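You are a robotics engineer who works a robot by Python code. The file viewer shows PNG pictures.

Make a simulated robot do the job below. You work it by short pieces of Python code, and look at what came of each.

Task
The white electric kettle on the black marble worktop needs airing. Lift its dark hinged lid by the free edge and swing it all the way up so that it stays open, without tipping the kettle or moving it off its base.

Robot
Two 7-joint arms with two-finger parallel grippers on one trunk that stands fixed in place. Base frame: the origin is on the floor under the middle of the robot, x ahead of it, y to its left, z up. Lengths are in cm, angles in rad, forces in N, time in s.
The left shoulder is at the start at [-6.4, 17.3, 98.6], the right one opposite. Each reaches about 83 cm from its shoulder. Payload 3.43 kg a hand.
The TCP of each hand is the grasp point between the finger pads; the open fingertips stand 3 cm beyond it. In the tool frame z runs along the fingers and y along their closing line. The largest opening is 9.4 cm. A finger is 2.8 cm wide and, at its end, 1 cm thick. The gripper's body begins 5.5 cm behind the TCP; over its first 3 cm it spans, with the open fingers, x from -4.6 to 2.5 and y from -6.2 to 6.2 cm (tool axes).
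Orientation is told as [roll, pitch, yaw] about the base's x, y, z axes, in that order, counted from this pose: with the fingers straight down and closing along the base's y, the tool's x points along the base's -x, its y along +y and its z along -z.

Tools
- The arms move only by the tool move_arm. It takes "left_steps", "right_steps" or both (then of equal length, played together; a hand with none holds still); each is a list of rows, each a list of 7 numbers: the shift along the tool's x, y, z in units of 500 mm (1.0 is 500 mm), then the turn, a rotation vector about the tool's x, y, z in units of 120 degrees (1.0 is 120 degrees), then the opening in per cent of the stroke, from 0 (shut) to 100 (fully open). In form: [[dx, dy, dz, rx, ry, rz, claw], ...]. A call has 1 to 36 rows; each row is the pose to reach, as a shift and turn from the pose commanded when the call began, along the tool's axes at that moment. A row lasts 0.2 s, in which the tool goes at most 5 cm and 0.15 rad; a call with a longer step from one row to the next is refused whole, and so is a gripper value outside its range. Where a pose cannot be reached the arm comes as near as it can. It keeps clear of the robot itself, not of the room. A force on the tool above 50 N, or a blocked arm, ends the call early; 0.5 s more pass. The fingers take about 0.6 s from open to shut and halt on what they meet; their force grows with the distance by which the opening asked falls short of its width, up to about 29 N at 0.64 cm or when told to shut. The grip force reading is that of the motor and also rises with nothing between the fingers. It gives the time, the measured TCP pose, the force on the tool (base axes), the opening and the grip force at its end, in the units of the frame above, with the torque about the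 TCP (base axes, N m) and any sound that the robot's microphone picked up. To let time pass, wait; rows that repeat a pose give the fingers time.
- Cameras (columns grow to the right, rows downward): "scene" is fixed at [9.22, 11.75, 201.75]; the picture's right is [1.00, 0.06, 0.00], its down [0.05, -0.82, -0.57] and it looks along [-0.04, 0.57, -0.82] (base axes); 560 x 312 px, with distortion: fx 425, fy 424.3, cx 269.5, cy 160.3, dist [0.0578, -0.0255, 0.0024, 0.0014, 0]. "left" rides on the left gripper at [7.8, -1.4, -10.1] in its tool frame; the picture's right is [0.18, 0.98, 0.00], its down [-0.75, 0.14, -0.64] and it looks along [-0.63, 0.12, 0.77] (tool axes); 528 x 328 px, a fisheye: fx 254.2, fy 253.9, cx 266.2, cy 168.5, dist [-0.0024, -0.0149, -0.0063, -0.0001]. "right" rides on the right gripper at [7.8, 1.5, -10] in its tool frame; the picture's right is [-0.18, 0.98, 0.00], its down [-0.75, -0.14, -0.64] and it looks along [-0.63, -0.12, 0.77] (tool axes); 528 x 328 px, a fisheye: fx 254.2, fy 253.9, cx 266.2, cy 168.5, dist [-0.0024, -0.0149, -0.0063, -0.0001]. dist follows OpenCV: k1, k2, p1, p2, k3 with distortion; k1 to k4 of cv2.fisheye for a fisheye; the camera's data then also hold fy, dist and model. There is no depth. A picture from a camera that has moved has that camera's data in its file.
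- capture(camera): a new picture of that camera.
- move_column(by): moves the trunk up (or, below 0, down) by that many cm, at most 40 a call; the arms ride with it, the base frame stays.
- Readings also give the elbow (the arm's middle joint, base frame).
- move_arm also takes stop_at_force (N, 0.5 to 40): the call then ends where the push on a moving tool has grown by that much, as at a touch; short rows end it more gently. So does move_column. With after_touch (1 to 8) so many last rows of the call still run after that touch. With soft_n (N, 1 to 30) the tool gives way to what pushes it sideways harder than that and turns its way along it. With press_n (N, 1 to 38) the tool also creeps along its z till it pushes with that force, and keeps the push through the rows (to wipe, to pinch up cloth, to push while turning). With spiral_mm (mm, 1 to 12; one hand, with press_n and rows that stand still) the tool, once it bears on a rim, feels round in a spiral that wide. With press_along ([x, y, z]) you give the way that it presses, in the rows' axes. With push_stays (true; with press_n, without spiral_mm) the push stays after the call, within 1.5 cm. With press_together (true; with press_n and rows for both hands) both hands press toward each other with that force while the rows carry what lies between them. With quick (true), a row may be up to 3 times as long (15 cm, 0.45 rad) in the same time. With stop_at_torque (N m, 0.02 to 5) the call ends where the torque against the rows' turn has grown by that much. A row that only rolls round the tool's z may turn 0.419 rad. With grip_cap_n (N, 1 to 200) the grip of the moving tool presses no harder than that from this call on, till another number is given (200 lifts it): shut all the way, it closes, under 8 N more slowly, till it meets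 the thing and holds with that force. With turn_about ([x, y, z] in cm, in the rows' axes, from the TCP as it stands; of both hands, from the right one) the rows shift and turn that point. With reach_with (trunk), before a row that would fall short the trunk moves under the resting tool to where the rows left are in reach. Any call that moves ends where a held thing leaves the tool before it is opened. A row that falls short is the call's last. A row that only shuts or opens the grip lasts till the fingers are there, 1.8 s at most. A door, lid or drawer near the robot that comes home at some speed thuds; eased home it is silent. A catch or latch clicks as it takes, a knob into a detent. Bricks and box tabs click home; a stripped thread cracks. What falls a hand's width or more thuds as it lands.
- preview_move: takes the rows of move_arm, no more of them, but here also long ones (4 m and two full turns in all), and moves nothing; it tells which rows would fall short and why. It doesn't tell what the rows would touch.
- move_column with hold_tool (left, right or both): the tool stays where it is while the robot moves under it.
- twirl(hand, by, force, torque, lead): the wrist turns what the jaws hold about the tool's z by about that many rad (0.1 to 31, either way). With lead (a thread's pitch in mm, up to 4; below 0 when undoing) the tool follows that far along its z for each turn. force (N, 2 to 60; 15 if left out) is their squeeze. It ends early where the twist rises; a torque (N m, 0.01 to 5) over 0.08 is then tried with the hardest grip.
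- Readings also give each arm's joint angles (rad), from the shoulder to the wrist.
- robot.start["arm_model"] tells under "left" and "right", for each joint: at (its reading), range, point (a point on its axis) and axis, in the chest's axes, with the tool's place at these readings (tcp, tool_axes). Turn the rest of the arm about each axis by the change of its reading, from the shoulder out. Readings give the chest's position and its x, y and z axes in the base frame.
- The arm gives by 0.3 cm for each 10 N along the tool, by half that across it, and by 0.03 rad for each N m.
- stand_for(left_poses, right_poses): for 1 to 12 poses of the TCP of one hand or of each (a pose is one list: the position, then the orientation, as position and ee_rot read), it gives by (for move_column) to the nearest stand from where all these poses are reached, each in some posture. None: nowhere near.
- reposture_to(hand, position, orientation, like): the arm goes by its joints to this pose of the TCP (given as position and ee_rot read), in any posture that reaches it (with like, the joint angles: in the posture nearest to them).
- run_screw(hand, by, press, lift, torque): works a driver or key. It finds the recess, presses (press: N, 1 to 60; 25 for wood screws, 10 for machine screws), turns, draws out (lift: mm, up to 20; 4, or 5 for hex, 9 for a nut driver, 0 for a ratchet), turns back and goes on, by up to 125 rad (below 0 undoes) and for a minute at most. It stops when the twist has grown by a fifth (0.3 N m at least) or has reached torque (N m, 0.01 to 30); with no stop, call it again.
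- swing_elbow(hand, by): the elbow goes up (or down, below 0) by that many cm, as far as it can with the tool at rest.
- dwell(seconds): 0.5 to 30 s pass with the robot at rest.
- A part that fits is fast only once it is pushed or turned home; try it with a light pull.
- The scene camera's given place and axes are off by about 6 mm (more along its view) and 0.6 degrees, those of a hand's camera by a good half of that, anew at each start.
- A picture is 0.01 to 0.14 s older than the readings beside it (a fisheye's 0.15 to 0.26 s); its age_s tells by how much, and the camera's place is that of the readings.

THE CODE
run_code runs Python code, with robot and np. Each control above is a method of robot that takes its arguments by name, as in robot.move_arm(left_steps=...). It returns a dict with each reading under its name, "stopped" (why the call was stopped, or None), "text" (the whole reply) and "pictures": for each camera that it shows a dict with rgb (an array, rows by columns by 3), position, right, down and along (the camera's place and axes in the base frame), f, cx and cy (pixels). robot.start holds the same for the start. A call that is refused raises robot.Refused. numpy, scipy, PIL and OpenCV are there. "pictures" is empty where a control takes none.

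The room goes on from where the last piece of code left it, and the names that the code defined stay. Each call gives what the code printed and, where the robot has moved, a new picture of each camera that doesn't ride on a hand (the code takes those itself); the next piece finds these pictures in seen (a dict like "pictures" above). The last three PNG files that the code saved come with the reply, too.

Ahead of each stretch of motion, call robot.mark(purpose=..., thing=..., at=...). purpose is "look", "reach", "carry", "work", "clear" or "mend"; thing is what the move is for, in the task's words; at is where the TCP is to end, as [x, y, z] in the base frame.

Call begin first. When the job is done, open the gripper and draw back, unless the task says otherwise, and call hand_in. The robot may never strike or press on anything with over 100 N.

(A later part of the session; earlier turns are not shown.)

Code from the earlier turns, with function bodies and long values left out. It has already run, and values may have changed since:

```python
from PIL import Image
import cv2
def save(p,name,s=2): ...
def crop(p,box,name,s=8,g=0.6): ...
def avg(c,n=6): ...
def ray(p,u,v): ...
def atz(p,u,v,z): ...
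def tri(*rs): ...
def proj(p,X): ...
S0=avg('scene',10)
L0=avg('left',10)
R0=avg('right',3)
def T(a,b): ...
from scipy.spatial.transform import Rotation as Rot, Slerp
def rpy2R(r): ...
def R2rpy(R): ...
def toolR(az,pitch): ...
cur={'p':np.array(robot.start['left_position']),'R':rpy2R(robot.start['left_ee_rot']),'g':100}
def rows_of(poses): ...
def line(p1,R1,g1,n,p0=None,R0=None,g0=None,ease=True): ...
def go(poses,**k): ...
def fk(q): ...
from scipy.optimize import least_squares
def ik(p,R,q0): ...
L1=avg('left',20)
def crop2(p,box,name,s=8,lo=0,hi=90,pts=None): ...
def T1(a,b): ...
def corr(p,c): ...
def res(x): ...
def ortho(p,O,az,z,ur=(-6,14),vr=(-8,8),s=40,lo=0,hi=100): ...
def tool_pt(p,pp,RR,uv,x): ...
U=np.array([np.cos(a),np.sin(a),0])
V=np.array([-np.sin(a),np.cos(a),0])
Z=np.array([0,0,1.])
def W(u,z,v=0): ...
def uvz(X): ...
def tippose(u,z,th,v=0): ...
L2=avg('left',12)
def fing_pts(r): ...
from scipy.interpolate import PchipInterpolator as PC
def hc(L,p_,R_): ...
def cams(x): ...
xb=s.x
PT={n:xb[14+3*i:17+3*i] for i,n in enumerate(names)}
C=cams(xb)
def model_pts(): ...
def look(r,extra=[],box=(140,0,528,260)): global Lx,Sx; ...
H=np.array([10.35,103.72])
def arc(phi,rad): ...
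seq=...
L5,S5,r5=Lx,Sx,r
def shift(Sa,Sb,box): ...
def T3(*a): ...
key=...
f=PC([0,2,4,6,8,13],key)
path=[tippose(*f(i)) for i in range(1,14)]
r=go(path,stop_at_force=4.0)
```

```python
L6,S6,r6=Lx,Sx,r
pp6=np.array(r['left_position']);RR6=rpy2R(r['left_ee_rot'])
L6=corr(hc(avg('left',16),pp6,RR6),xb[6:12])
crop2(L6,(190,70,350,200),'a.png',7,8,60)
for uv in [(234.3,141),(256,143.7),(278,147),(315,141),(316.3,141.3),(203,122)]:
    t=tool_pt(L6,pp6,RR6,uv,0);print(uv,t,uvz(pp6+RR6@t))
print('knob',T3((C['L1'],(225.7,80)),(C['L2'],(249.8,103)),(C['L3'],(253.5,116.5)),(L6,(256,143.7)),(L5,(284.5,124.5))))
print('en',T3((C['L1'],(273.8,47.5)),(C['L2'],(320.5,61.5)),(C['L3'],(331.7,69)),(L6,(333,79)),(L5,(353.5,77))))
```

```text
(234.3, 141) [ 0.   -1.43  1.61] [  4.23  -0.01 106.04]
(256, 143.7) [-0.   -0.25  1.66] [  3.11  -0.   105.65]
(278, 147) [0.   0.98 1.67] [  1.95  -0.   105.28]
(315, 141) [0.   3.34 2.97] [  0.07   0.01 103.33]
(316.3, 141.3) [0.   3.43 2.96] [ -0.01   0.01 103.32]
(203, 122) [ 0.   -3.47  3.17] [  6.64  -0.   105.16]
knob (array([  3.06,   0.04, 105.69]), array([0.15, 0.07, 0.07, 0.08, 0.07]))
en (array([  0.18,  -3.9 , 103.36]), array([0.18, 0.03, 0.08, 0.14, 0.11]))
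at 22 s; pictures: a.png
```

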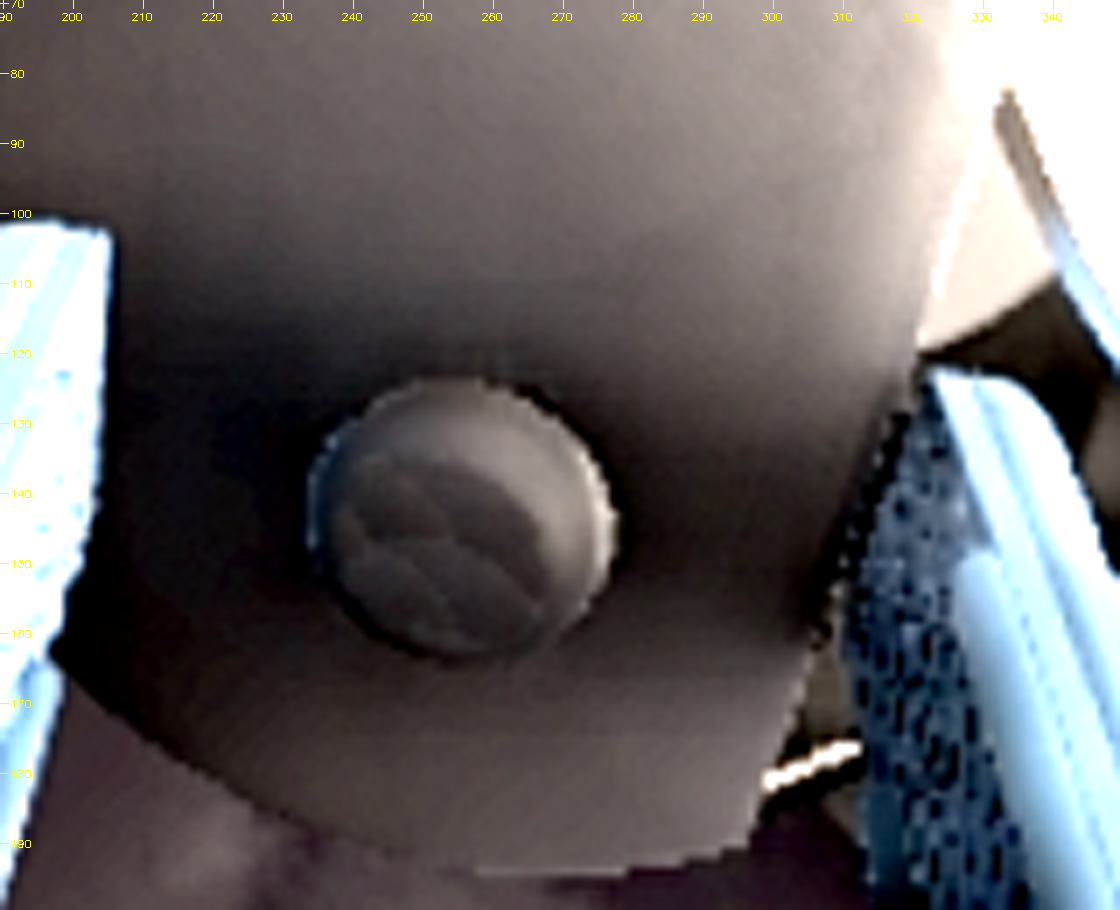

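```python
cur['p'],cur['R']=pp6,RR6
path=[]
for i in range(1,7): path.append((pp6+RR6@np.array([0,0.92*i/6,0]),RR6,70-20*i/6))
path+= [(path[-1][0],RR6,43)]*3
robot.mark(purpose='reach',thing="free edge of the kettle's lid",at=[float(v) for v in path[-1][0]])
r=go(path,grip_cap_n=12)
look(r)
```

```text
time: 24.1
left_position: [3.01, 74.63, 107.07]
left_ee_rot: [-0.299, -0.006, 2.082]
left_contact_force: [-0.3, 1.1, 0.2]
left_mean force: [0.3, 0.5, 0.62]
left_moment: [0.05, -0.01, 0.0]
left_finger_gap: 4.63
left_gripper_force: 11.8
left_joint angles: [-1.176, -0.55, -2.084, 0.62, -0.297, 1.557, 0.784]
left_elbow: [-7.74, 43.58, 117.31]
right_position: [29.58, 1.42, 122.33]
right_ee_rot: [0.0, -0.003, -0.001]
right_contact_force: [0.8, 0.3, 0.1]
right_mean force: [0.14, 0.01, 0.23]
right_moment: [0.02, -0.02, 0.03]
right_finger_gap: 9.4
right_gripper_force: 0.0
right_joint angles: [-0.993, 0.478, -0.243, 0.775, -0.278, 2.014, 0.639]
right_elbow: [8.63, -12.91, 126.56]
left joints allow a turn about the tool's z of: [3.84, -2.269]
trunk travel left (down, up): [-26.3, 7.2]
chest position: [-9.29, 0.07, 98.92]
chest axes: [[0.9878, 0.0, -0.1556], [0.0, 1.0, 0.0], [0.1556, 0.0, 0.9878]]
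tip [  0.17  -0.03 103.51]
at 24 s; pictures: scene, a.png, b.png
```

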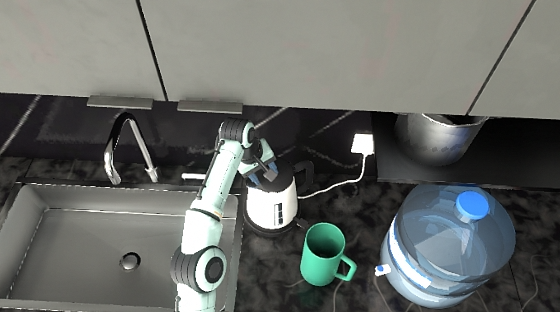

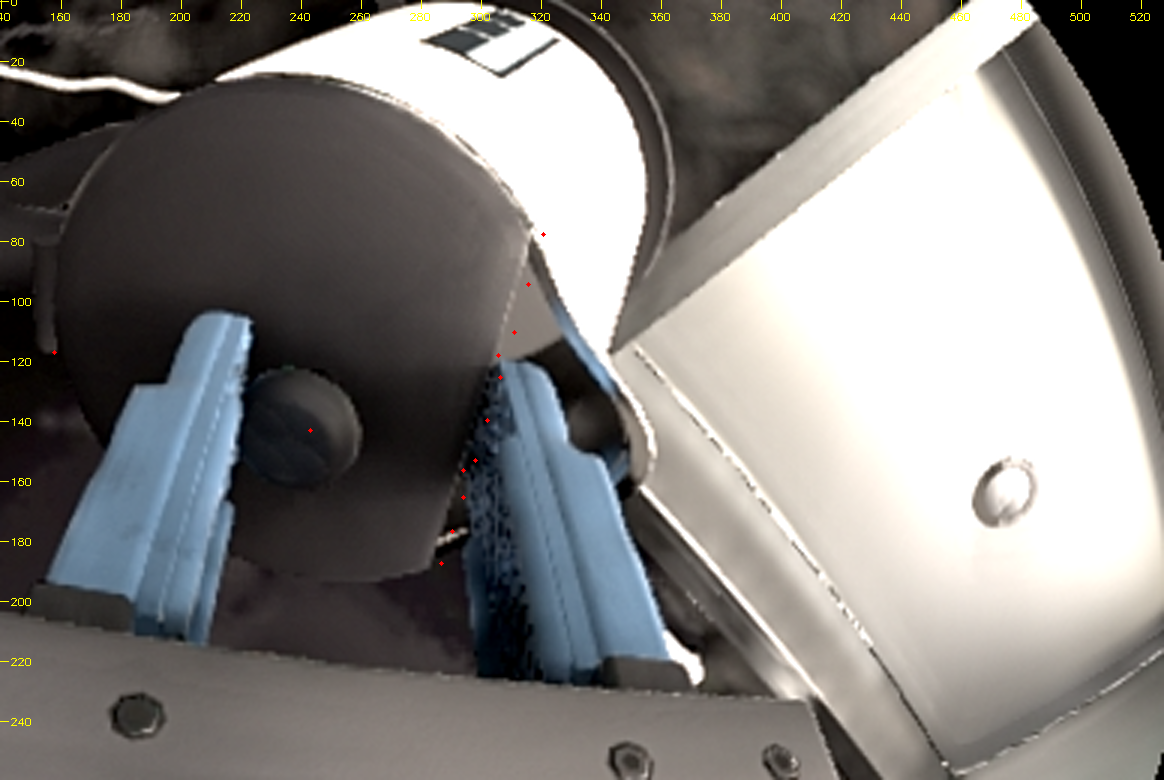

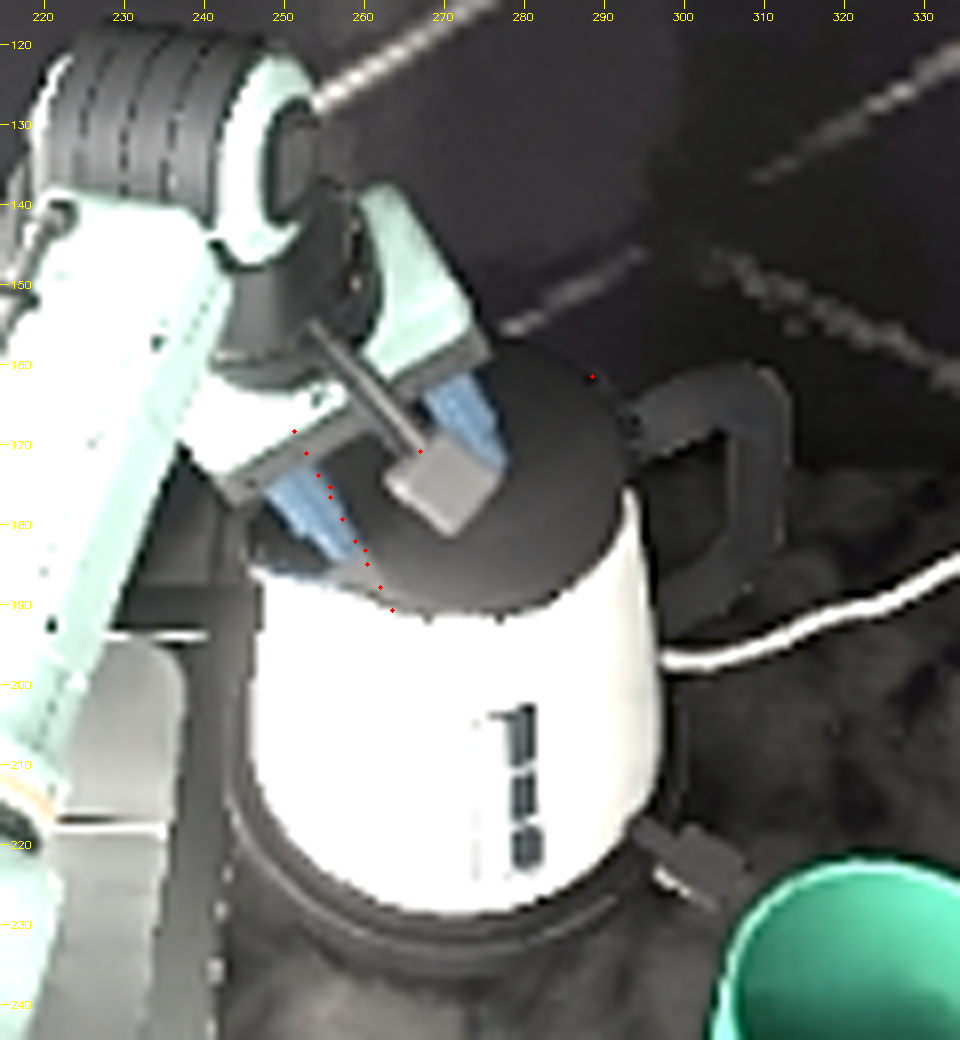

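```python
L7,S7,r7=Lx,Sx,r
print([shift(S0,S7,b) for b in [(240,200,300,240),(268,180,298,200),(272,198,286,228)]])
pp7=np.array(r['left_position']);RR7=rpy2R(r['left_ee_rot'])
print('cmd-meas',uvz(cur['p'])-uvz(pp7))
half=2.36;G=43
H=np.array([10.4,103.65])
t0=uvz(cur['p']+cur['R']@np.array([0,half,3]));print(t0)
def lidpose(phi,th,rad=10.22,v=0.0): return tippose(*arc(phi,rad),th,v)
seq=[(-0.8,72.9),(0.2,73),(1.6,73),(3.5,73),(5.8,72.8),(8.2,72.4),(10.5,72),(12.2,71.6),(13,71.4),(13,71.4),(13,71.4)]
path=[lidpose(*s_,v=-0.05) for s_ in seq]
print(robot.preview_move(left_steps=rows_of(path))['text'])
robot.mark(purpose='work',thing="kettle's lid, lifted by its free edge",at=[float(v) for v in path[-1][0]])
r=go(path,stop_at_force=6)
look(r)
print([shift(S0,Sx,b) for b in [(240,200,300,240),(272,198,286,228)]])
```

```text
[(array([ 0.15, -0.24], dtype=float32), 0.99), (array([ 0.41, -0.48], dtype=float32), 0.975), (array([ 0.02, -0.2 ], dtype=float32), 0.972)]
cmd-meas [-0.04  0.04 -0.18]
[  0.14   0.01 103.32]
every row is in reach
time: 26.7
left_position: [3.31, 74.76, 109.42]
left_ee_rot: [-0.32, 0.005, 2.086]
left_contact_force: [1.0, -0.6, -2.6]
left_mean force: [1.37, -0.6, -2.77]
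left_moment: [-0.1, 0.07, -0.02]
left_finger_gap: 4.79
left_gripper_force: 13.6
left_joint angles: [-1.34, -0.604, -2.15, 0.337, -0.34, 1.724, 0.764]
left_elbow: [-5.58, 44.91, 115.79]
right_position: [29.57, 1.44, 122.35]
right_ee_rot: [0.0, -0.003, -0.001]
right_contact_force: [0.3, 0.2, -0.2]
right_mean force: [0.15, -0.22, -0.07]
right_moment: [0.02, -0.01, -0.02]
right_finger_gap: 9.4
right_gripper_force: 0.1
right_joint angles: [-0.993, 0.48, -0.243, 0.77, -0.278, 2.018, 0.637]
right_elbow: [8.72, -12.91, 126.97]
left joints allow a turn about the tool's z of: [3.84, -2.269]
trunk travel left (down, up): [-26.3, 7.2]
chest position: [-9.3, 0.1, 98.88]
chest axes: [[0.9878, 0.0, -0.1559], [0.0, 1.0, -0.0003], [0.1559, 0.0003, 0.9878]]
tip [  0.49  -0.11 105.8 ]
[(array([-0.03, -0.13], dtype=float32), 0.993), (array([-0.17,  0.01], dtype=float32), 0.956)]
at 27 s; pictures: scene, a.png, b.png
```

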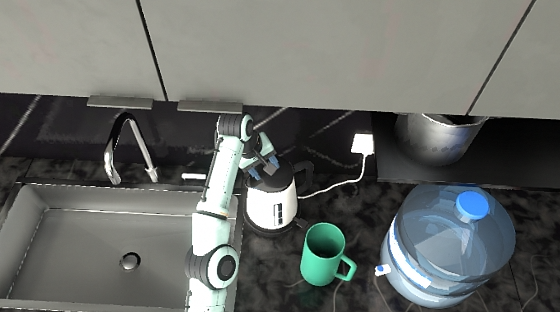

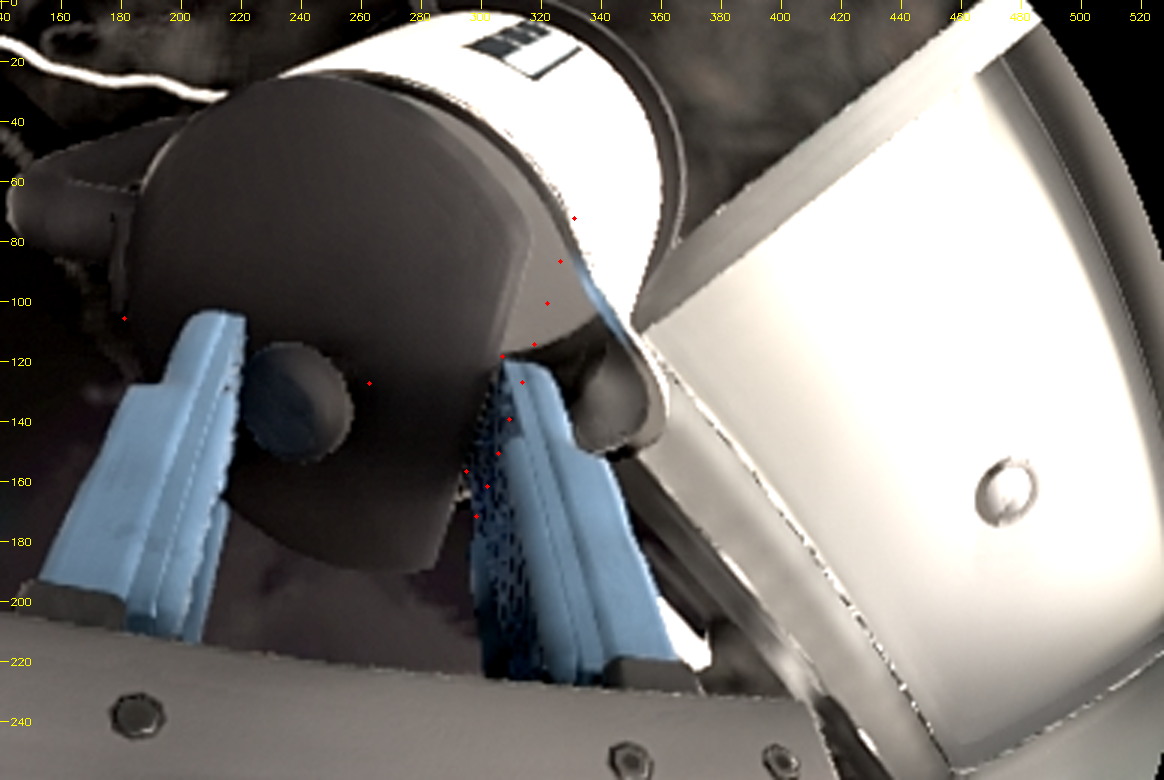

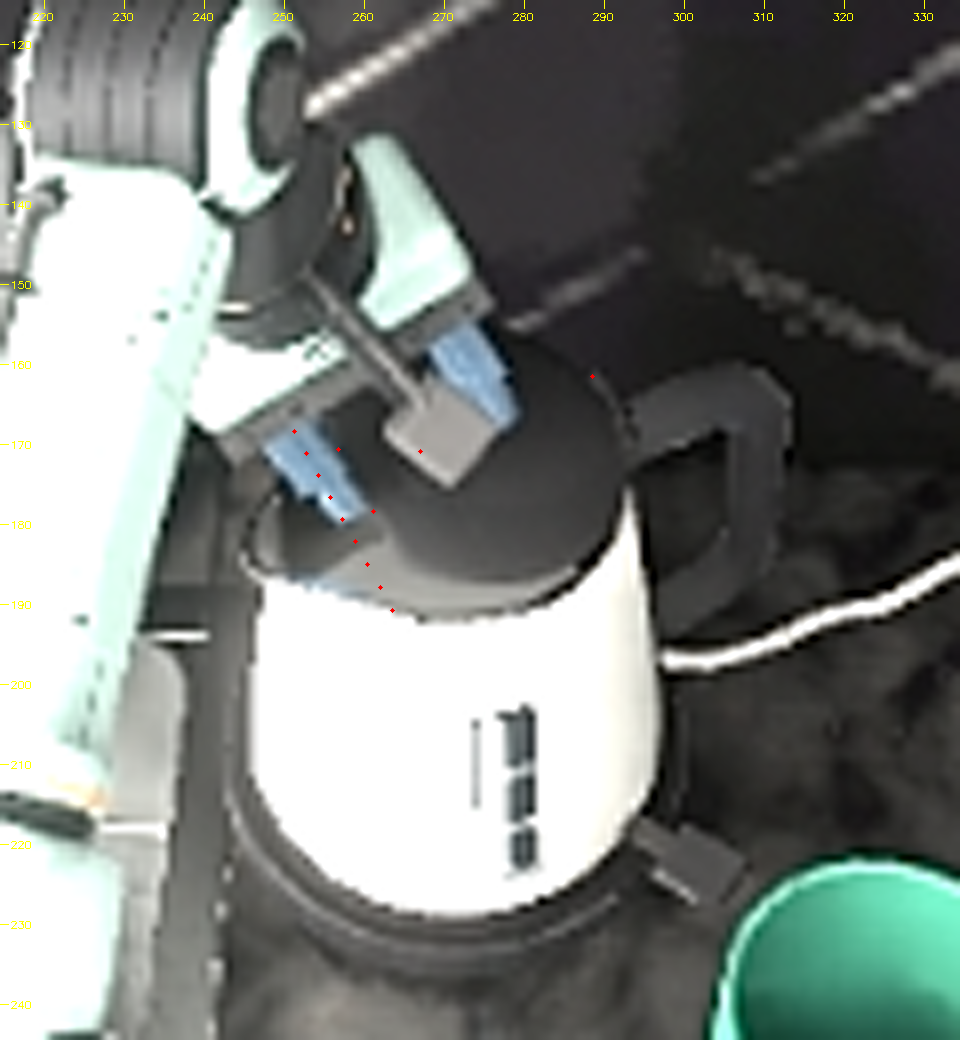

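```python
L8,S8,r8=Lx,Sx,r
G=66;half=3.2
t0=uvz(cur['p']+cur['R']@np.array([0,half,3]));print(t0)
path=[(cur['p'],cur['R'],G)]
key=np.array([[t0[0],t0[2],71.4,-0.05],[-0.5,105.5,62,0],[-0.55,105.05,45,0],[-0.4,104.85,38,0]])
f=PC([0,2,4.5,7],key)
path+=[tippose(*f(i)) for i in range(1,8)]
robot.mark(purpose='reach',thing="underside of the lid's free edge",at=[float(v) for v in path[-1][0]])
r=go(path)
look(r)
```

```text
[ -0.35  -0.05 105.68]
time: 29.0
left_position: [0.95, 73.53, 109.42]
left_ee_rot: [-0.91, 0.005, 2.084]
left_contact_force: [-0.1, 0.2, -0.1]
left_moment: [0.01, -0.01, -0.02]
left_finger_gap: 6.19
left_gripper_force: 0.0
left_joint angles: [-0.393, -0.579, -1.557, 1.276, 0.297, 0.935, 0.398]
left_elbow: [-17.8, 35.94, 122.54]
right_position: [29.56, 1.42, 122.33]
right_ee_rot: [0.0, -0.003, 0.001]
right_contact_force: [-0.2, 0.2, -0.1]
right_moment: [0.04, -0.04, -0.01]
right_finger_gap: 9.4
right_gripper_force: 0.1
right_joint angles: [-0.993, 0.48, -0.243, 0.771, -0.278, 2.016, 0.637]
right_elbow: [8.72, -12.91, 126.97]
left joints allow a turn about the tool's z of: [4.189, -2.967]
trunk travel left (down, up): [-26.3, 7.2]
chest position: [-9.32, 0.07, 98.88]
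chest axes: [[0.9878, 0.0, -0.1557], [0.0, 1.0, 0.0], [0.1557, 0.0, 0.9878]]
heard: click
tip [ -0.35  -0.02 105.1 ]
at 29 s; pictures: scene, a.png, b.png
```

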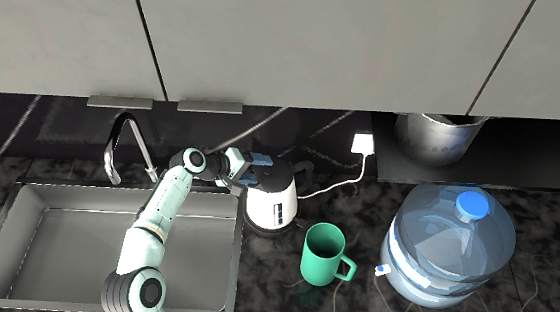

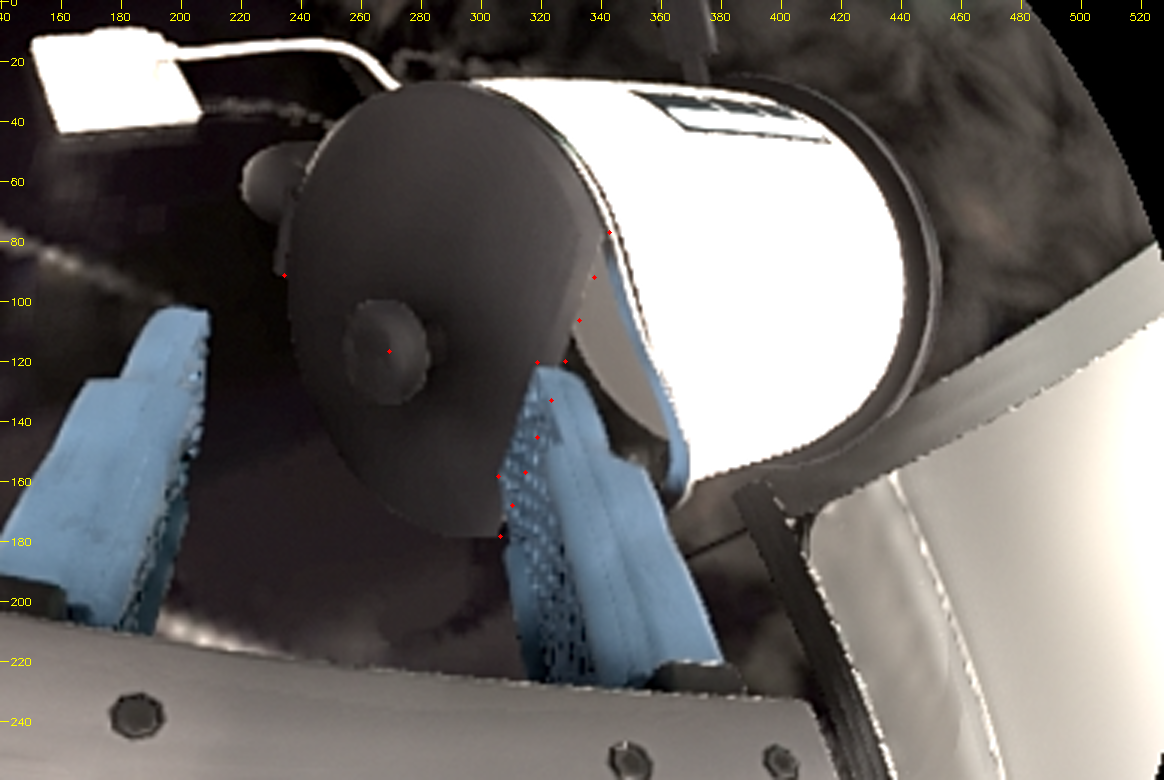

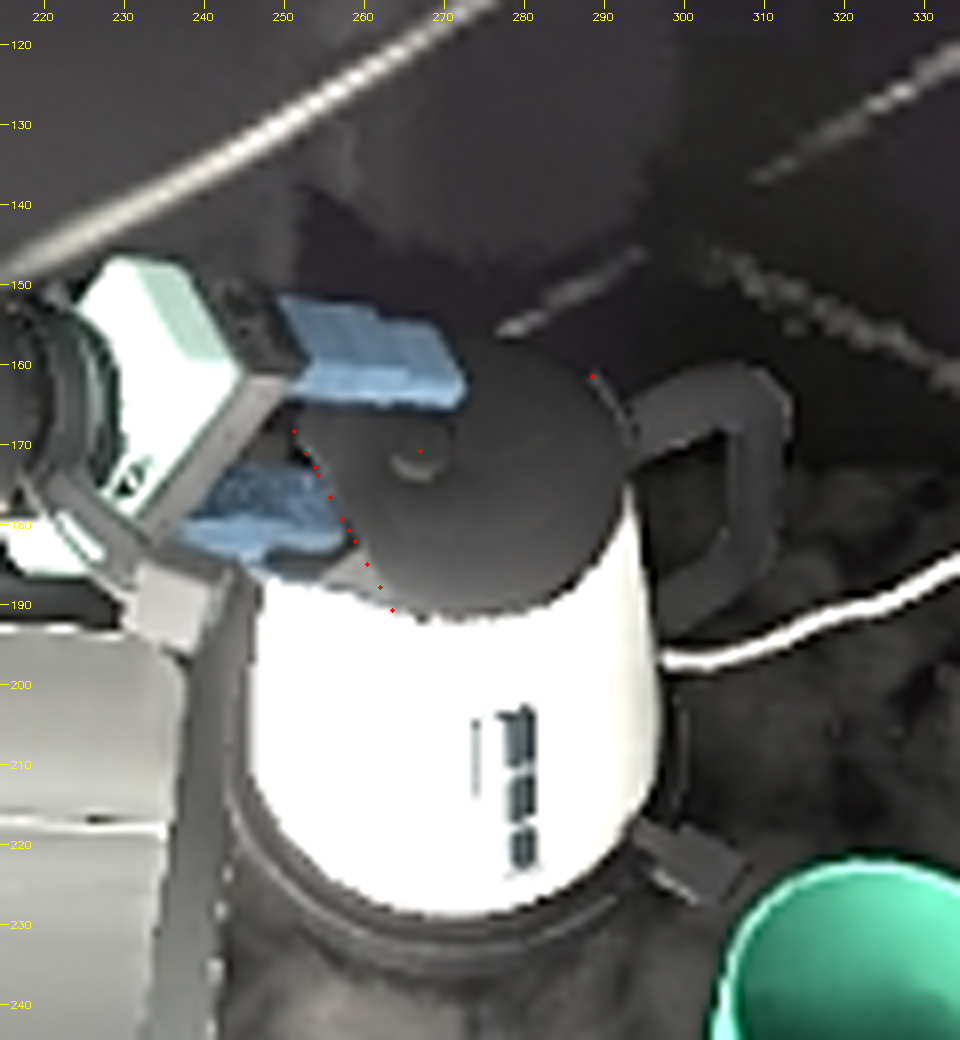

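```python
L9,S9,r9=Lx,Sx,r
print([shift(S0,S9,b) for b in [(240,200,300,240),(268,180,298,200),(272,198,286,228)]])
def atv(p,uv,v):
    o,d=ray(p,*uv);o=uvz(o);d=np.array([d@U,d@V,d[2]]);return o+d*(v-o[1])/d[1]
print('stem base',atv(C['L1'],(241,79.5),-0.3),atv(C['L2'],(270.5,101),-0.3))
rays=[ray(C['L0'],*uv) for uv in[(425,150),(445,178),(322,210)]]+[ray(C['S'],*uv) for uv in[(383,240),(396,213),(470,291)]]+[ray(R0,*uv) for uv in [(480,150),(500,178)]]
def fb(x): return [abs((x[0]-o[0])*d[1]-(x[1]-o[1])*d[0])/np.hypot(d[0],d[1])-x[2] for o,d in rays]
sb=least_squares(fb,[50,62,13]);print('bottle',sb.x,sb.fun)
o,d=ray(C['S'],472,204);print('cap',o+d*(sb.x[0]-o[0])/d[0])
for z in (118,122,126,130,135): print('shelf',atz(C['S'],377,181,z),proj(C['L0'],atz(C['S'],377,181,z)))
print('mug',uvz(PT['mug']))
def sideR(phi,beta=12,eps=17):
    t=np.radians(90-eps+phi);b=np.radians(beta)
    d0=np.cos(t)*U-np.sin(t)*Z
    z=V*np.cos(b)+d0*np.sin(b);x=-d0*np.cos(b)+V*np.sin(b)
    return np.stack([x,np.cross(z,x),z],1)
def sidepose(phi,beta=12,eps=17,c=(0.15,1.0,103.35),hf=2.36):
    R0_=sideR(0,beta,eps);p0=W(c[0],c[2],c[1])-R0_@np.array([-1.4,-hf,3.0])
    Q=Rot.from_rotvec(V*np.radians(phi)).as_matrix();Hh=W(H[0],H[1])
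    return Hh+Q@(p0-Hh),Q@R0_
pS,RS=sidepose(0);print(pS,RS)
q=np.array(r['left_joint angles'])
rv=Rot.from_matrix(RS@cur['R'].T).as_rotvec();print(rv,np.degrees(np.linalg.norm(rv)))
for i,(p,R,g) in enumerate(line(pS+[0,0,4],RS,70,24,ease=False)):
    q,e=ik(p,R,q)
    if i%3==2: print(i,q,round(e,2),'elbow',fk(q)[2][3],'wrist',fk(q)[2][5])
for phi in range(0,121,15):
    p,R=sidepose(phi);q,e=ik(p,R,q);print(phi,q,round(e,2),'elbow',fk(q)[2][3],'wrist',fk(q)[2][5],'cam',p+R@np.array([8.5,-1.4,-11]))
```

```text
[(array([-0.03, -0.09], dtype=float32), 0.992), (array([ 0.18, -0.33], dtype=float32), 0.982), (array([-0.16, -0.02], dtype=float32), 0.955)]
stem base [  1.75  -0.3  105.06] [  2.37  -0.3  104.53]
bottle [50.12 61.29 12.77] [-0.02 -0.06  0.17 -0.05  0.13 -0.3  -0.15  0.29]
cap [ 50.12  61.03 119.03]
shelf [ 30.37  66.22 118.  ] [[511.08 194.7 ]]
shelf [ 29.36  63.63 122.  ] [[523.01 209.95]]
shelf [ 28.35  61.03 126.  ] [[536.07 229.22]]
shelf [ 27.33  58.43 130.  ] [[548.91 253.41]]
shelf [ 26.07  55.18 135.  ] [[558.58 290.3 ]]
mug [  8.57 -22.24 100.73]
[  4.03  73.38 105.95] [[-0.35  0.83 -0.43]
 [ 0.04  0.47  0.88]
 [ 0.94  0.29 -0.2 ]]
[-0.25 -2.08  1.8 ] 158.1830964038664
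2 [-0.25 -0.66 -1.41  1.52  0.48  0.62  0.44] 0.0 elbow [-20.66  33.83 122.61] wrist [-13.44  62.61 118.44]
5 [-0.21 -0.81 -1.25  1.73  0.63  0.25  0.46] 0.0 elbow [-24.63  32.84 120.5 ] wrist [-12.18  59.57 115.16]
8 [-0.33 -1.07 -1.09  1.9   0.63 -0.22  0.51] 0.01 elbow [-29.26  34.37 114.1 ] wrist [ -9.45  56.79 112.39]
11 [-0.51 -1.26 -0.98  2.02  0.46 -0.68  0.72] 0.0 elbow [-30.06  37.64 107.6 ] wrist [ -5.52  54.6  110.46]
14 [-0.68 -1.31 -0.94  2.06  0.33 -1.09  0.96] 0.0 elbow [-27.7   41.12 104.41] wrist [ -0.81  53.27 109.62]
17 [-0.86 -1.29 -0.93  2.03  0.27 -1.44  1.18] 0.0 elbow [-23.7   44.41 103.06] wrist [  4.18  52.94 109.98]
20 [-1.04 -1.26 -0.92  1.92  0.23 -1.73  1.36] 0.0 elbow [-18.88  47.03 102.41] wrist [  8.89  53.65 111.5 ]
23 [-1.21 -1.23 -0.89  1.75  0.21 -1.96  1.53] 0.0 elbow [-13.88  48.68 102.17] wrist [ 12.83  55.32 114.02]
0 [-1.2  -1.3  -0.95  1.8   0.17 -1.96  1.58] 0.0 elbow [-14.56  48.7   99.82] wrist [ 12.83  55.32 110.03] cam [  4.6   63.37 115.67]
15 [-1.22 -1.18 -0.99  1.7   0.26 -1.97  1.37] 0.0 elbow [-12.97  48.75 103.23] wrist [ 14.55  56.29 112.35] cam [  7.69  65.12 118.63]
30 [-1.26 -1.07 -1.06  1.57  0.34 -1.97  1.16] 0.0 elbow [-10.72  48.57 106.14] wrist [ 16.74  57.53 114.08] cam [ 11.35  67.19 120.57]
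45 [-1.33 -0.97 -1.16  1.42  0.39 -1.95  0.93] 0.01 elbow [ -7.89  48.22 108.32] wrist [ 19.25  58.95 115.1 ] cam [ 15.32  69.43 121.36]
60 [-1.44 -0.9  -1.29  1.26  0.41 -1.92  0.69] 0.01 elbow [ -4.63  47.79 109.54] wrist [ 21.9   60.45 115.34] cam [ 19.33  71.7  120.93]
75 [-1.57 -0.86 -1.44  1.09  0.41 -1.87  0.44] 0.01 elbow [ -1.15  47.32 109.71] wrist [ 24.51  61.93 114.78] cam [ 23.1   73.84 119.33]
90 [-1.72 -0.86 -1.58  0.92  0.38 -1.81  0.19] 0.01 elbow [  2.32  46.77 108.96] wrist [ 26.91  63.28 113.47] cam [ 26.39  75.7  116.66]
105 [-1.85 -0.89 -1.71  0.75  0.34 -1.74 -0.06] 0.01 elbow [  5.57  46.09 107.53] wrist [ 28.93  64.43 111.48] cam [ 28.97  77.16 113.11]
120 [-1.97 -0.94 -1.81  0.59  0.29 -1.66 -0.3 ] 0.02 elbow [  8.35  45.29 105.7 ] wrist [ 30.44  65.28 108.96] cam [ 30.65  78.11 108.91]
at 29 s; pictures: none, as the robot has not moved
```

```python
def tile(items,name):
    ims=[]
    for p,box,s,lo,hi in items:
        crop2(p,box,'t.bmp',s,lo,hi);ims.append(np.array(Image.open('t.bmp')))
    h=max(i.shape[0] for i in ims)
    Image.fromarray(np.hstack([np.pad(i,((0,h-i.shape[0]),(0,4),(0,0))) for i in ims])).save(name)
tile([(C['L1'],(195,35,225,85),12,12,45),(C['L3'],(192,50,222,100),12,8,35),(L6,(150,72,180,128),12,8,45),(L7,(140,70,170,126),12,8,45)],'a.png')
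crop2(L0,(410,170,528,310),'b.png',7,0,70)
```

```text
at 29 s; pictures: a.png, b.png
```

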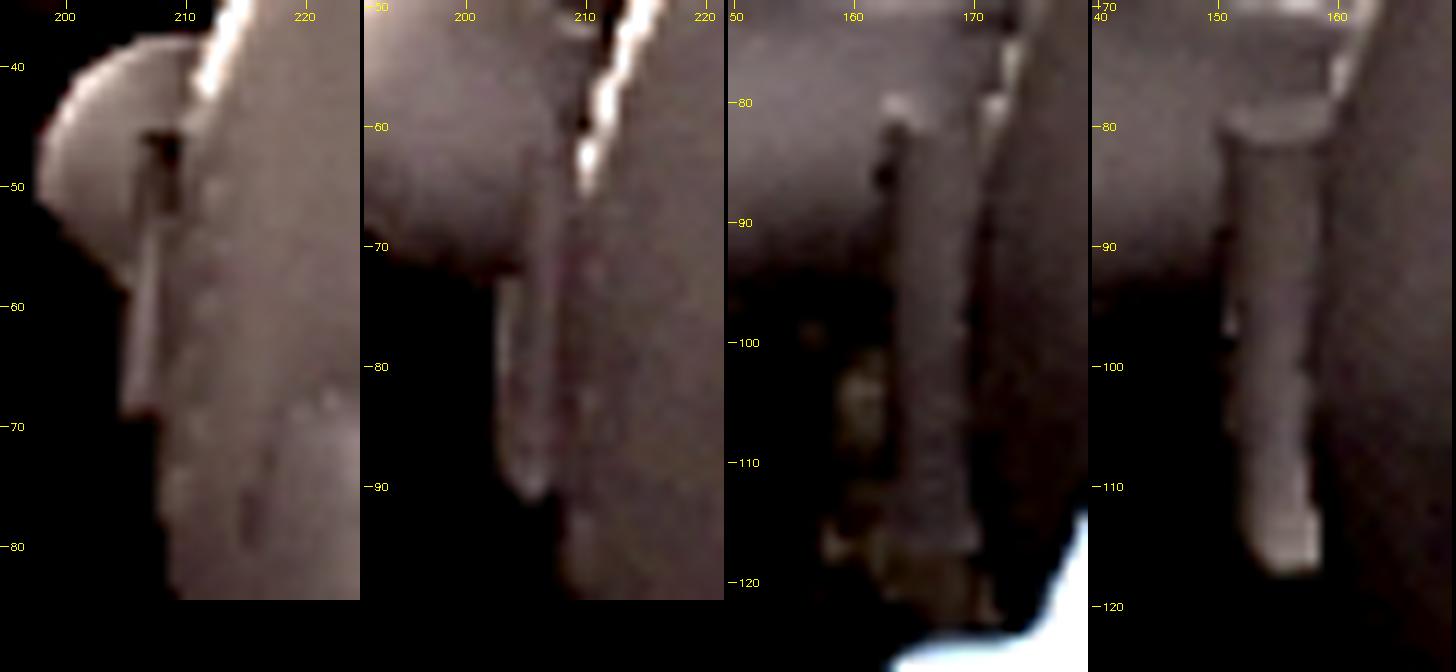

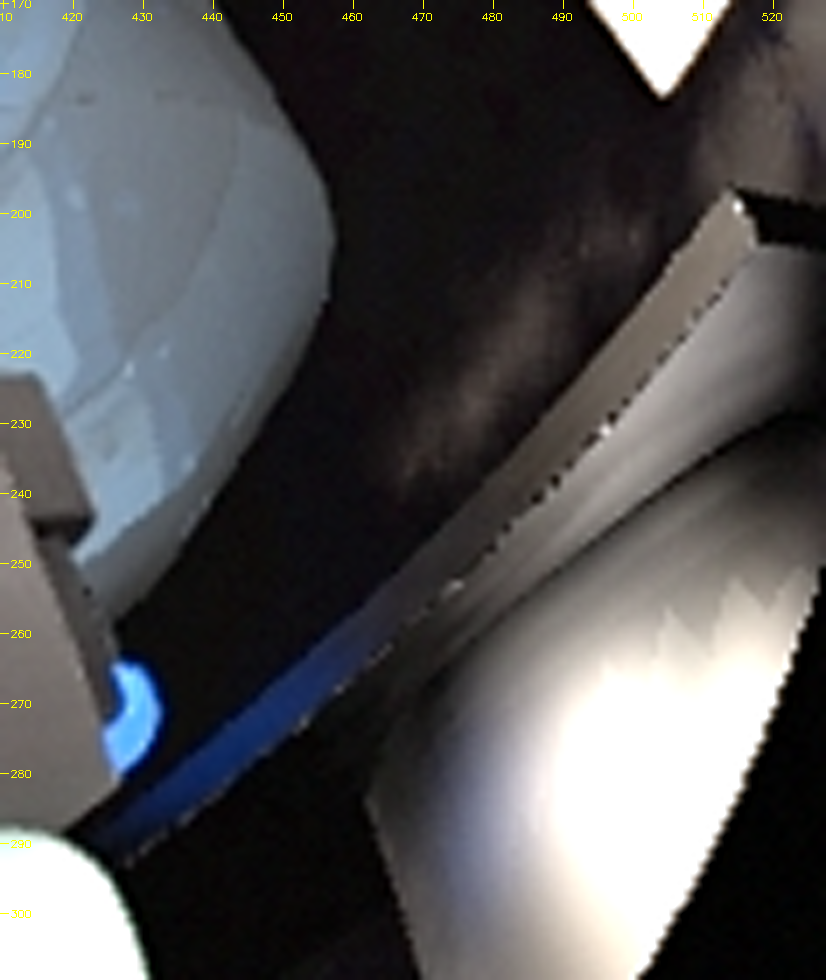

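```python
print('far',T3((C['L1'],(207.3,68.5)),(C['L3'],(206,90)),(L6,(167,116.5)),(L7,(155.8,116))))
print('near',T3((C['L1'],(209.3,45.5)),(C['L3'],(208,59)),(L6,(167.5,80.5)),(L7,(155,79.3))))
print('scene ray', atv(C['S'],(291.7,166),0), atz(C['S'],291.7,166,103.7), uvz(atz(C['S'],291.7,166,103.7)))
print('shelf',tri(ray(C['S'],377,178.5),ray(C['L0'],518,204)),tri(ray(C['S'],376.7,181),ray(C['L0'],514,196.5)))
def handpts(p,R,hf=2.9):
    P_=[[x,s*y,z] for x in(-1.4,1.4) for s in(-1,1) for y in(hf,hf+1.2) for z in(3,0,-3)]
    P_+=[[x,y,z] for x in(-4.6,2.5) for y in(-6.2,-3,0,3,6.2) for z in(-5.5,-8.5)]
    P_+=[[8.5+a,-1.4+b,-11+c] for a in(-2,2) for b in(-2,2) for c in(-2,2)]
    P_+=[[4.8*np.cos(t),4.8*np.sin(t),z] for t in np.linspace(0,6.28,12) for z in(-12,-16,-20.5,-23)]
    return p+np.array(P_)@R.T
def clear(p,R):
    X=handpts(p,R)
    def cyl(X,c,r_,zt): return np.min(np.hypot(np.maximum(np.hypot(X[:,0]-c[0],X[:,1]-c[1])-r_,0),np.maximum(X[:,2]-zt,0)))
    sh=np.min(np.linalg.norm(np.maximum(np.array([29.6,64.5,119])-X,0),axis=1))
    return dict(fing_kettle=cyl(X[:24],W(4.5,0),6.6,106.3),body_kettle=cyl(X[24:],W(4.5,0),6.6,104),mug=cyl(X,PT['mug'],5.1,101),bottle=cyl(X,sb.x,13,113),shelf=sh)
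def fmt(d): return {k:round(float(v),1) for k,v in d.items()}
G=60
pS,RS=sidepose(0,10)
pA=pS+np.array([0,0,3.6])
N=30;sl=Slerp([0,1],Rot.from_matrix([cur['R'],RS]))
w=np.minimum(np.minimum(np.arange(1,N+1),np.arange(N,0,-1)),5).astype(float);ss=np.minimum(np.cumsum(w)/w.sum(),1)
path=[]
for i,s_ in enumerate(ss):
    t=(i+1)/N
    path.append((cur['p']+(pA-cur['p'])*s_+Z*4.0*np.sin(np.pi*t)**0.8,sl(s_).as_matrix(),66+(G-66)*t))
print(robot.preview_move(left_steps=rows_of(path))['text'])
for i in range(1,N,4): print(i,fmt(clear(*path[i][:2])))
def bet(phi): return float(np.interp(phi,[0,25,85],[10,10,2]))
sw=[(*sidepose(ph,bet(ph)),G) for ph in range(0,121,15)]
print(robot.preview_move(left_steps=rows_of(path[2::3]+sw))['text'])
for s_ in sw: print(fmt(clear(*s_[:2])))
```

```text
far (array([ 10.71,   1.7 , 103.35]), array([0.09, 0.07, 0.07, 0.07]))
near (array([ 10.49,  -1.29, 103.58]), array([0.07, 0.05, 0.08, 0.09]))
scene ray [ 10.56   0.   103.34] [ 10.82  78.87 103.7 ] [ 10.43  -0.21 103.7 ]
shelf (array([ 29.96,  65.48, 120.16]), [np.float64(0.08229259519778508), np.float64(0.08229259519779267)]) (array([ 30.06,  65.71, 118.79]), [np.float64(0.04944370825324732), np.float64(0.0494437082532572)])
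every row is in reach
1 {'fing_kettle': 0.0, 'body_kettle': 8.3, 'mug': 18.0, 'bottle': 33.3, 'shelf': 24.8}
5 {'fing_kettle': 0.4, 'body_kettle': 7.5, 'mug': 17.3, 'bottle': 34.3, 'shelf': 24.8}
9 {'fing_kettle': 1.8, 'body_kettle': 5.5, 'mug': 16.8, 'bottle': 32.8, 'shelf': 25.5}
13 {'fing_kettle': 3.0, 'body_kettle': 3.7, 'mug': 14.9, 'bottle': 31.9, 'shelf': 23.7}
17 {'fing_kettle': 3.7, 'body_kettle': 2.9, 'mug': 12.5, 'bottle': 29.1, 'shelf': 22.3}
21 {'fing_kettle': 4.2, 'body_kettle': 3.6, 'mug': 9.5, 'bottle': 26.8, 'shelf': 19.7}
25 {'fing_kettle': 2.8, 'body_kettle': 3.7, 'mug': 8.3, 'bottle': 21.9, 'shelf': 17.6}
29 {'fing_kettle': 0.1, 'body_kettle': 2.5, 'mug': 7.2, 'bottle': 19.3, 'shelf': 15.1}
every row is in reach
{'fing_kettle': 0.0, 'body_kettle': 1.4, 'mug': 3.8, 'bottle': 19.3, 'shelf': 16.7}
{'fing_kettle': 0.0, 'body_kettle': 1.5, 'mug': 5.4, 'bottle': 17.5, 'shelf': 13.9}
{'fing_kettle': 0.8, 'body_kettle': 2.2, 'mug': 6.6, 'bottle': 15.5, 'shelf': 11.3}
{'fing_kettle': 1.4, 'body_kettle': 2.8, 'mug': 7.3, 'bottle': 13.2, 'shelf': 9.0}
{'fing_kettle': 1.7, 'body_kettle': 2.8, 'mug': 7.3, 'bottle': 11.4, 'shelf': 7.0}
{'fing_kettle': 1.7, 'body_kettle': 2.8, 'mug': 7.1, 'bottle': 9.5, 'shelf': 3.8}
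{'fing_kettle': 1.7, 'body_kettle': 2.8, 'mug': 6.5, 'bottle': 7.9, 'shelf': 2.0}
{'fing_kettle': 2.1, 'body_kettle': 3.0, 'mug': 5.6, 'bottle': 5.9, 'shelf': 3.9}
{'fing_kettle': 2.8, 'body_kettle': 3.2, 'mug': 4.6, 'bottle': 4.5, 'shelf': 5.0}
at 29 s; pictures: scene
```

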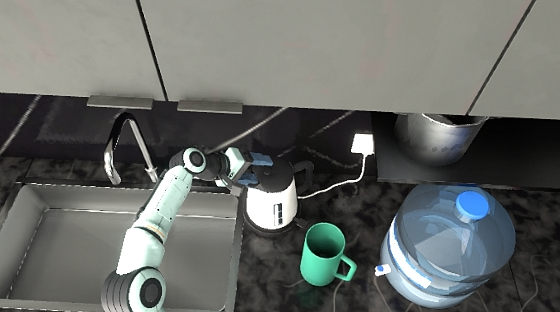

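```python
H=np.array([10.55,103.5])
pA=pS+np.array([0,0,3.6])
path=[]
for i,s_ in enumerate(ss):
    t=(i+1)/N
    path.append((cur['p']+(pA-cur['p'])*s_+Z*4.5*abs(np.sin(np.pi*t))**0.8,sl(s_).as_matrix(),66+(G-66)*t))
robot.mark(purpose='mend',thing="free edge of the kettle's lid",at=[float(v) for v in pA])
r=go(path)
def fing_pts(r):
    p=np.array(r['left_position']);R=rpy2R(r['left_ee_rot']);h=r['left_finger_gap']/2+.05
    return [p+R@np.array([-1.4,y,3]) for y in(-h,h)]
def model_pts(phi=0):
    Q=Rot.from_rotvec(V*np.radians(phi)).as_matrix();Hh=W(H[0],H[1])
    return [Hh+Q@(x-Hh) for x in [W(0.17,103.36,v) for v in np.arange(-4,4.1,1)]+[W(3.06,105.69)]]+[W(H[0],H[1],v) for v in(-1.5,1.5)]+[W(-3.75,103.25)]
def look(r,phi=0,box=(100,0,470,260)):
    global Lx,Sx
    Lx=corr(hc(avg('left',8),np.array(r['left_position']),rpy2R(r['left_ee_rot'])),xb[6:12]);Sx=corr(avg('scene',6),xb[:6])
    crop2(Lx,box,'a.png',3,5,130,model_pts(phi)+fing_pts(r))
    crop2(Sx,(225,115,400,260),'b.png',6,5,200,model_pts(phi)+fing_pts(r))
    print('corners',[uvz(x) for x in fing_pts(r)],'cmd-meas',uvz(cur['p'])-uvz(r['left_position']))
look(r)
```

```text
time: 35.7
left_position: [4.07, 73.24, 109.7]
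left_ee_rot: [1.043, 1.225, -0.039]
left_contact_force: [0.3, 0.2, 0.1]
left_moment: [-0.02, 0.03, 0.0]
left_finger_gap: 5.58
left_gripper_force: 0.2
left_joint angles: [-1.126, -1.127, -0.997, 1.759, 0.337, -1.923, 1.682]
left_elbow: [-14.98, 47.85, 105.37]
right_position: [29.58, 1.41, 122.34]
right_ee_rot: [0.0, -0.003, -0.001]
right_contact_force: [0.5, -0.3, -0.2]
right_moment: [-0.02, -0.01, -0.02]
right_finger_gap: 9.4
right_gripper_force: 0.0
right_joint angles: [-0.993, 0.48, -0.243, 0.771, -0.278, 2.016, 0.639]
right_elbow: [8.72, -12.91, 126.97]
left joints allow a turn about the tool's z of: [5.411, -1.745]
trunk travel left (down, up): [-26.3, 7.2]
chest position: [-9.3, 0.07, 98.9]
chest axes: [[0.9878, 0.0, -0.1558], [0.0, 1.0, 0.0], [0.1558, 0.0, 0.9878]]
corners [array([ -0.37,   0.92, 107.04]), array([  5.06,   0.92, 108.7 ])] cmd-meas [ 0.07  0.07 -0.24]
at 36 s; pictures: scene, a.png, b.png
```

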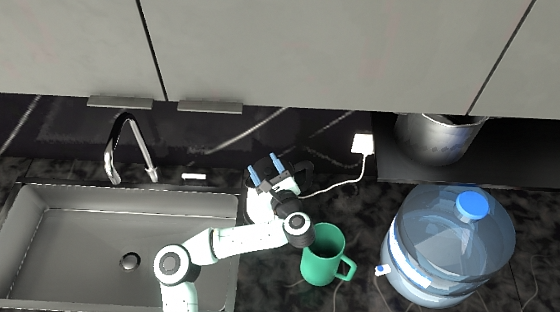

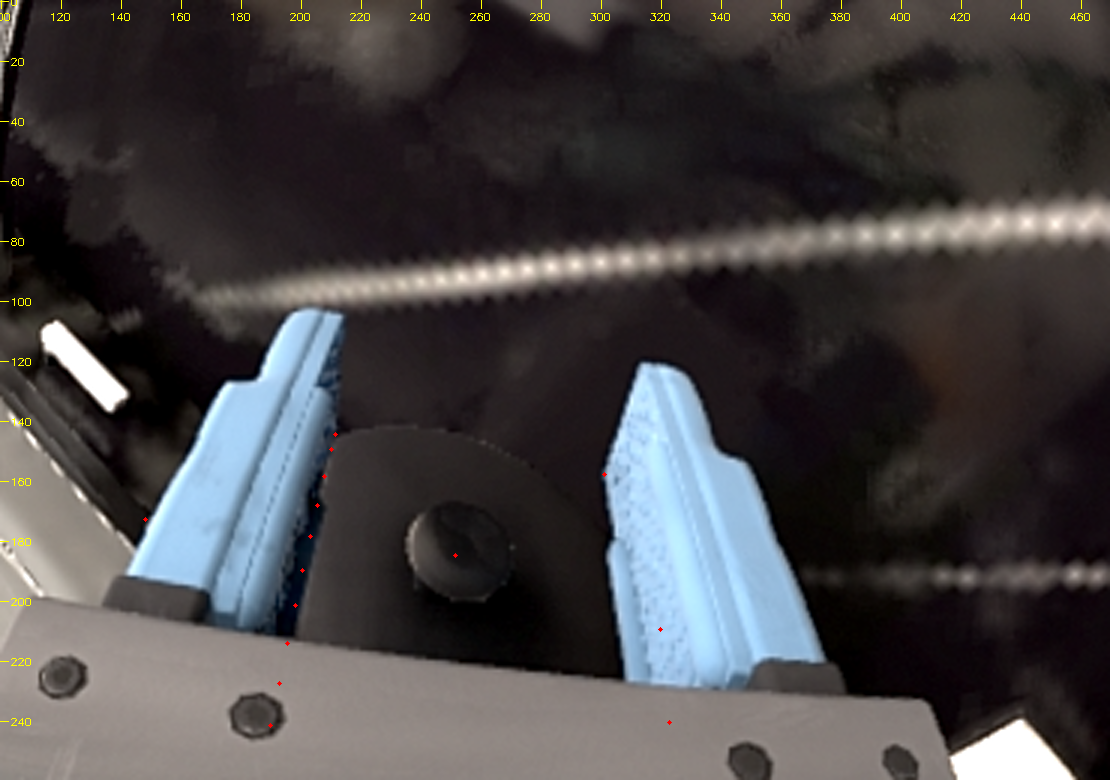

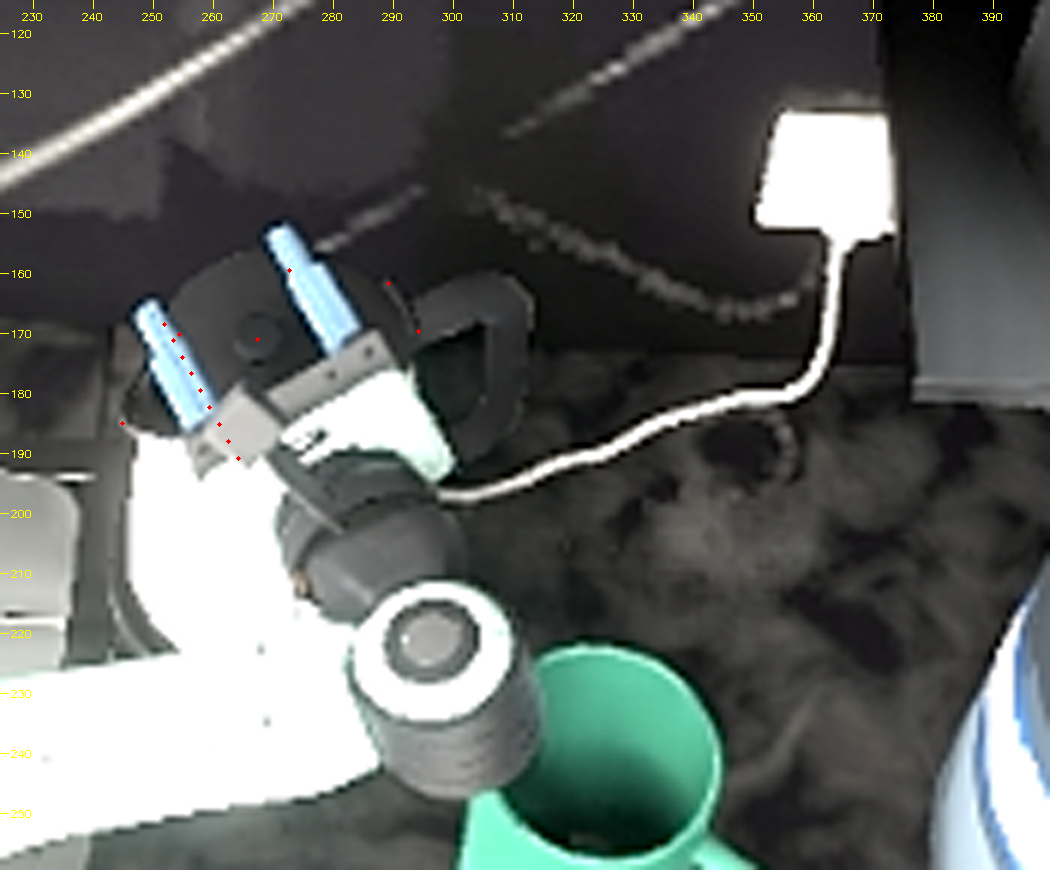

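```python
print(np.degrees(Rot.from_matrix(rpy2R(r['left_ee_rot'])@cur['R'].T).as_rotvec()))
cur['p']=np.array(r['left_position'])
pS,RS=sidepose(0,10,c=(0.2,1.0,103.35))
path=[(pS+Z*h,RS,G) for h in (3.45,3.0,2.5,2.0,1.5,1.05,0.7,0.45,0.28,0.14,0.02,-0.1,-0.2)]
robot.mark(purpose='reach',thing="free edge of the kettle's lid",at=[float(v) for v in pS])
r=go(path,stop_at_force=3)
look(r)
```

```text
[-0.22 -0.16 -0.03]
time: 38.6
left_position: [4.14, 73.5, 106.02]
left_ee_rot: [1.057, 1.228, -0.027]
left_contact_force: [-0.5, 0.9, 0.8]
left_moment: [0.04, 0.0, -0.03]
left_finger_gap: 5.58
left_gripper_force: 0.1
left_joint angles: [-1.082, -1.089, -1.129, 1.799, 0.408, -1.887, 1.852]
left_elbow: [-15.43, 47.62, 106.17]
right_position: [29.58, 1.41, 122.33]
right_ee_rot: [0.0, -0.003, -0.001]
right_contact_force: [0.1, -0.9, 1.1]
right_moment: [0.01, 0.01, -0.02]
right_finger_gap: 9.4
right_gripper_force: 0.1
right_joint angles: [-0.993, 0.48, -0.243, 0.768, -0.278, 2.018, 0.637]
right_elbow: [8.72, -12.91, 126.97]
left joints allow a turn about the tool's z of: [5.411, -1.571]
trunk travel left (down, up): [-26.3, 7.3]
chest position: [-9.36, 0.01, 98.83]
chest axes: [[0.9878, 0.0, -0.156], [0.0, 1.0, 0.0], [0.156, 0.0, 0.9878]]
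stopped in row 12 (left hand): the force on the tool changed by as much as was asked; the commanded pose now lies on the row's line, as far along as the tool got
corners [array([ -0.18,   1.12, 103.37]), array([  5.25,   1.11, 105.04])] cmd-meas [0. 0. 0.]
at 39 s; pictures: scene, a.png, b.png
```

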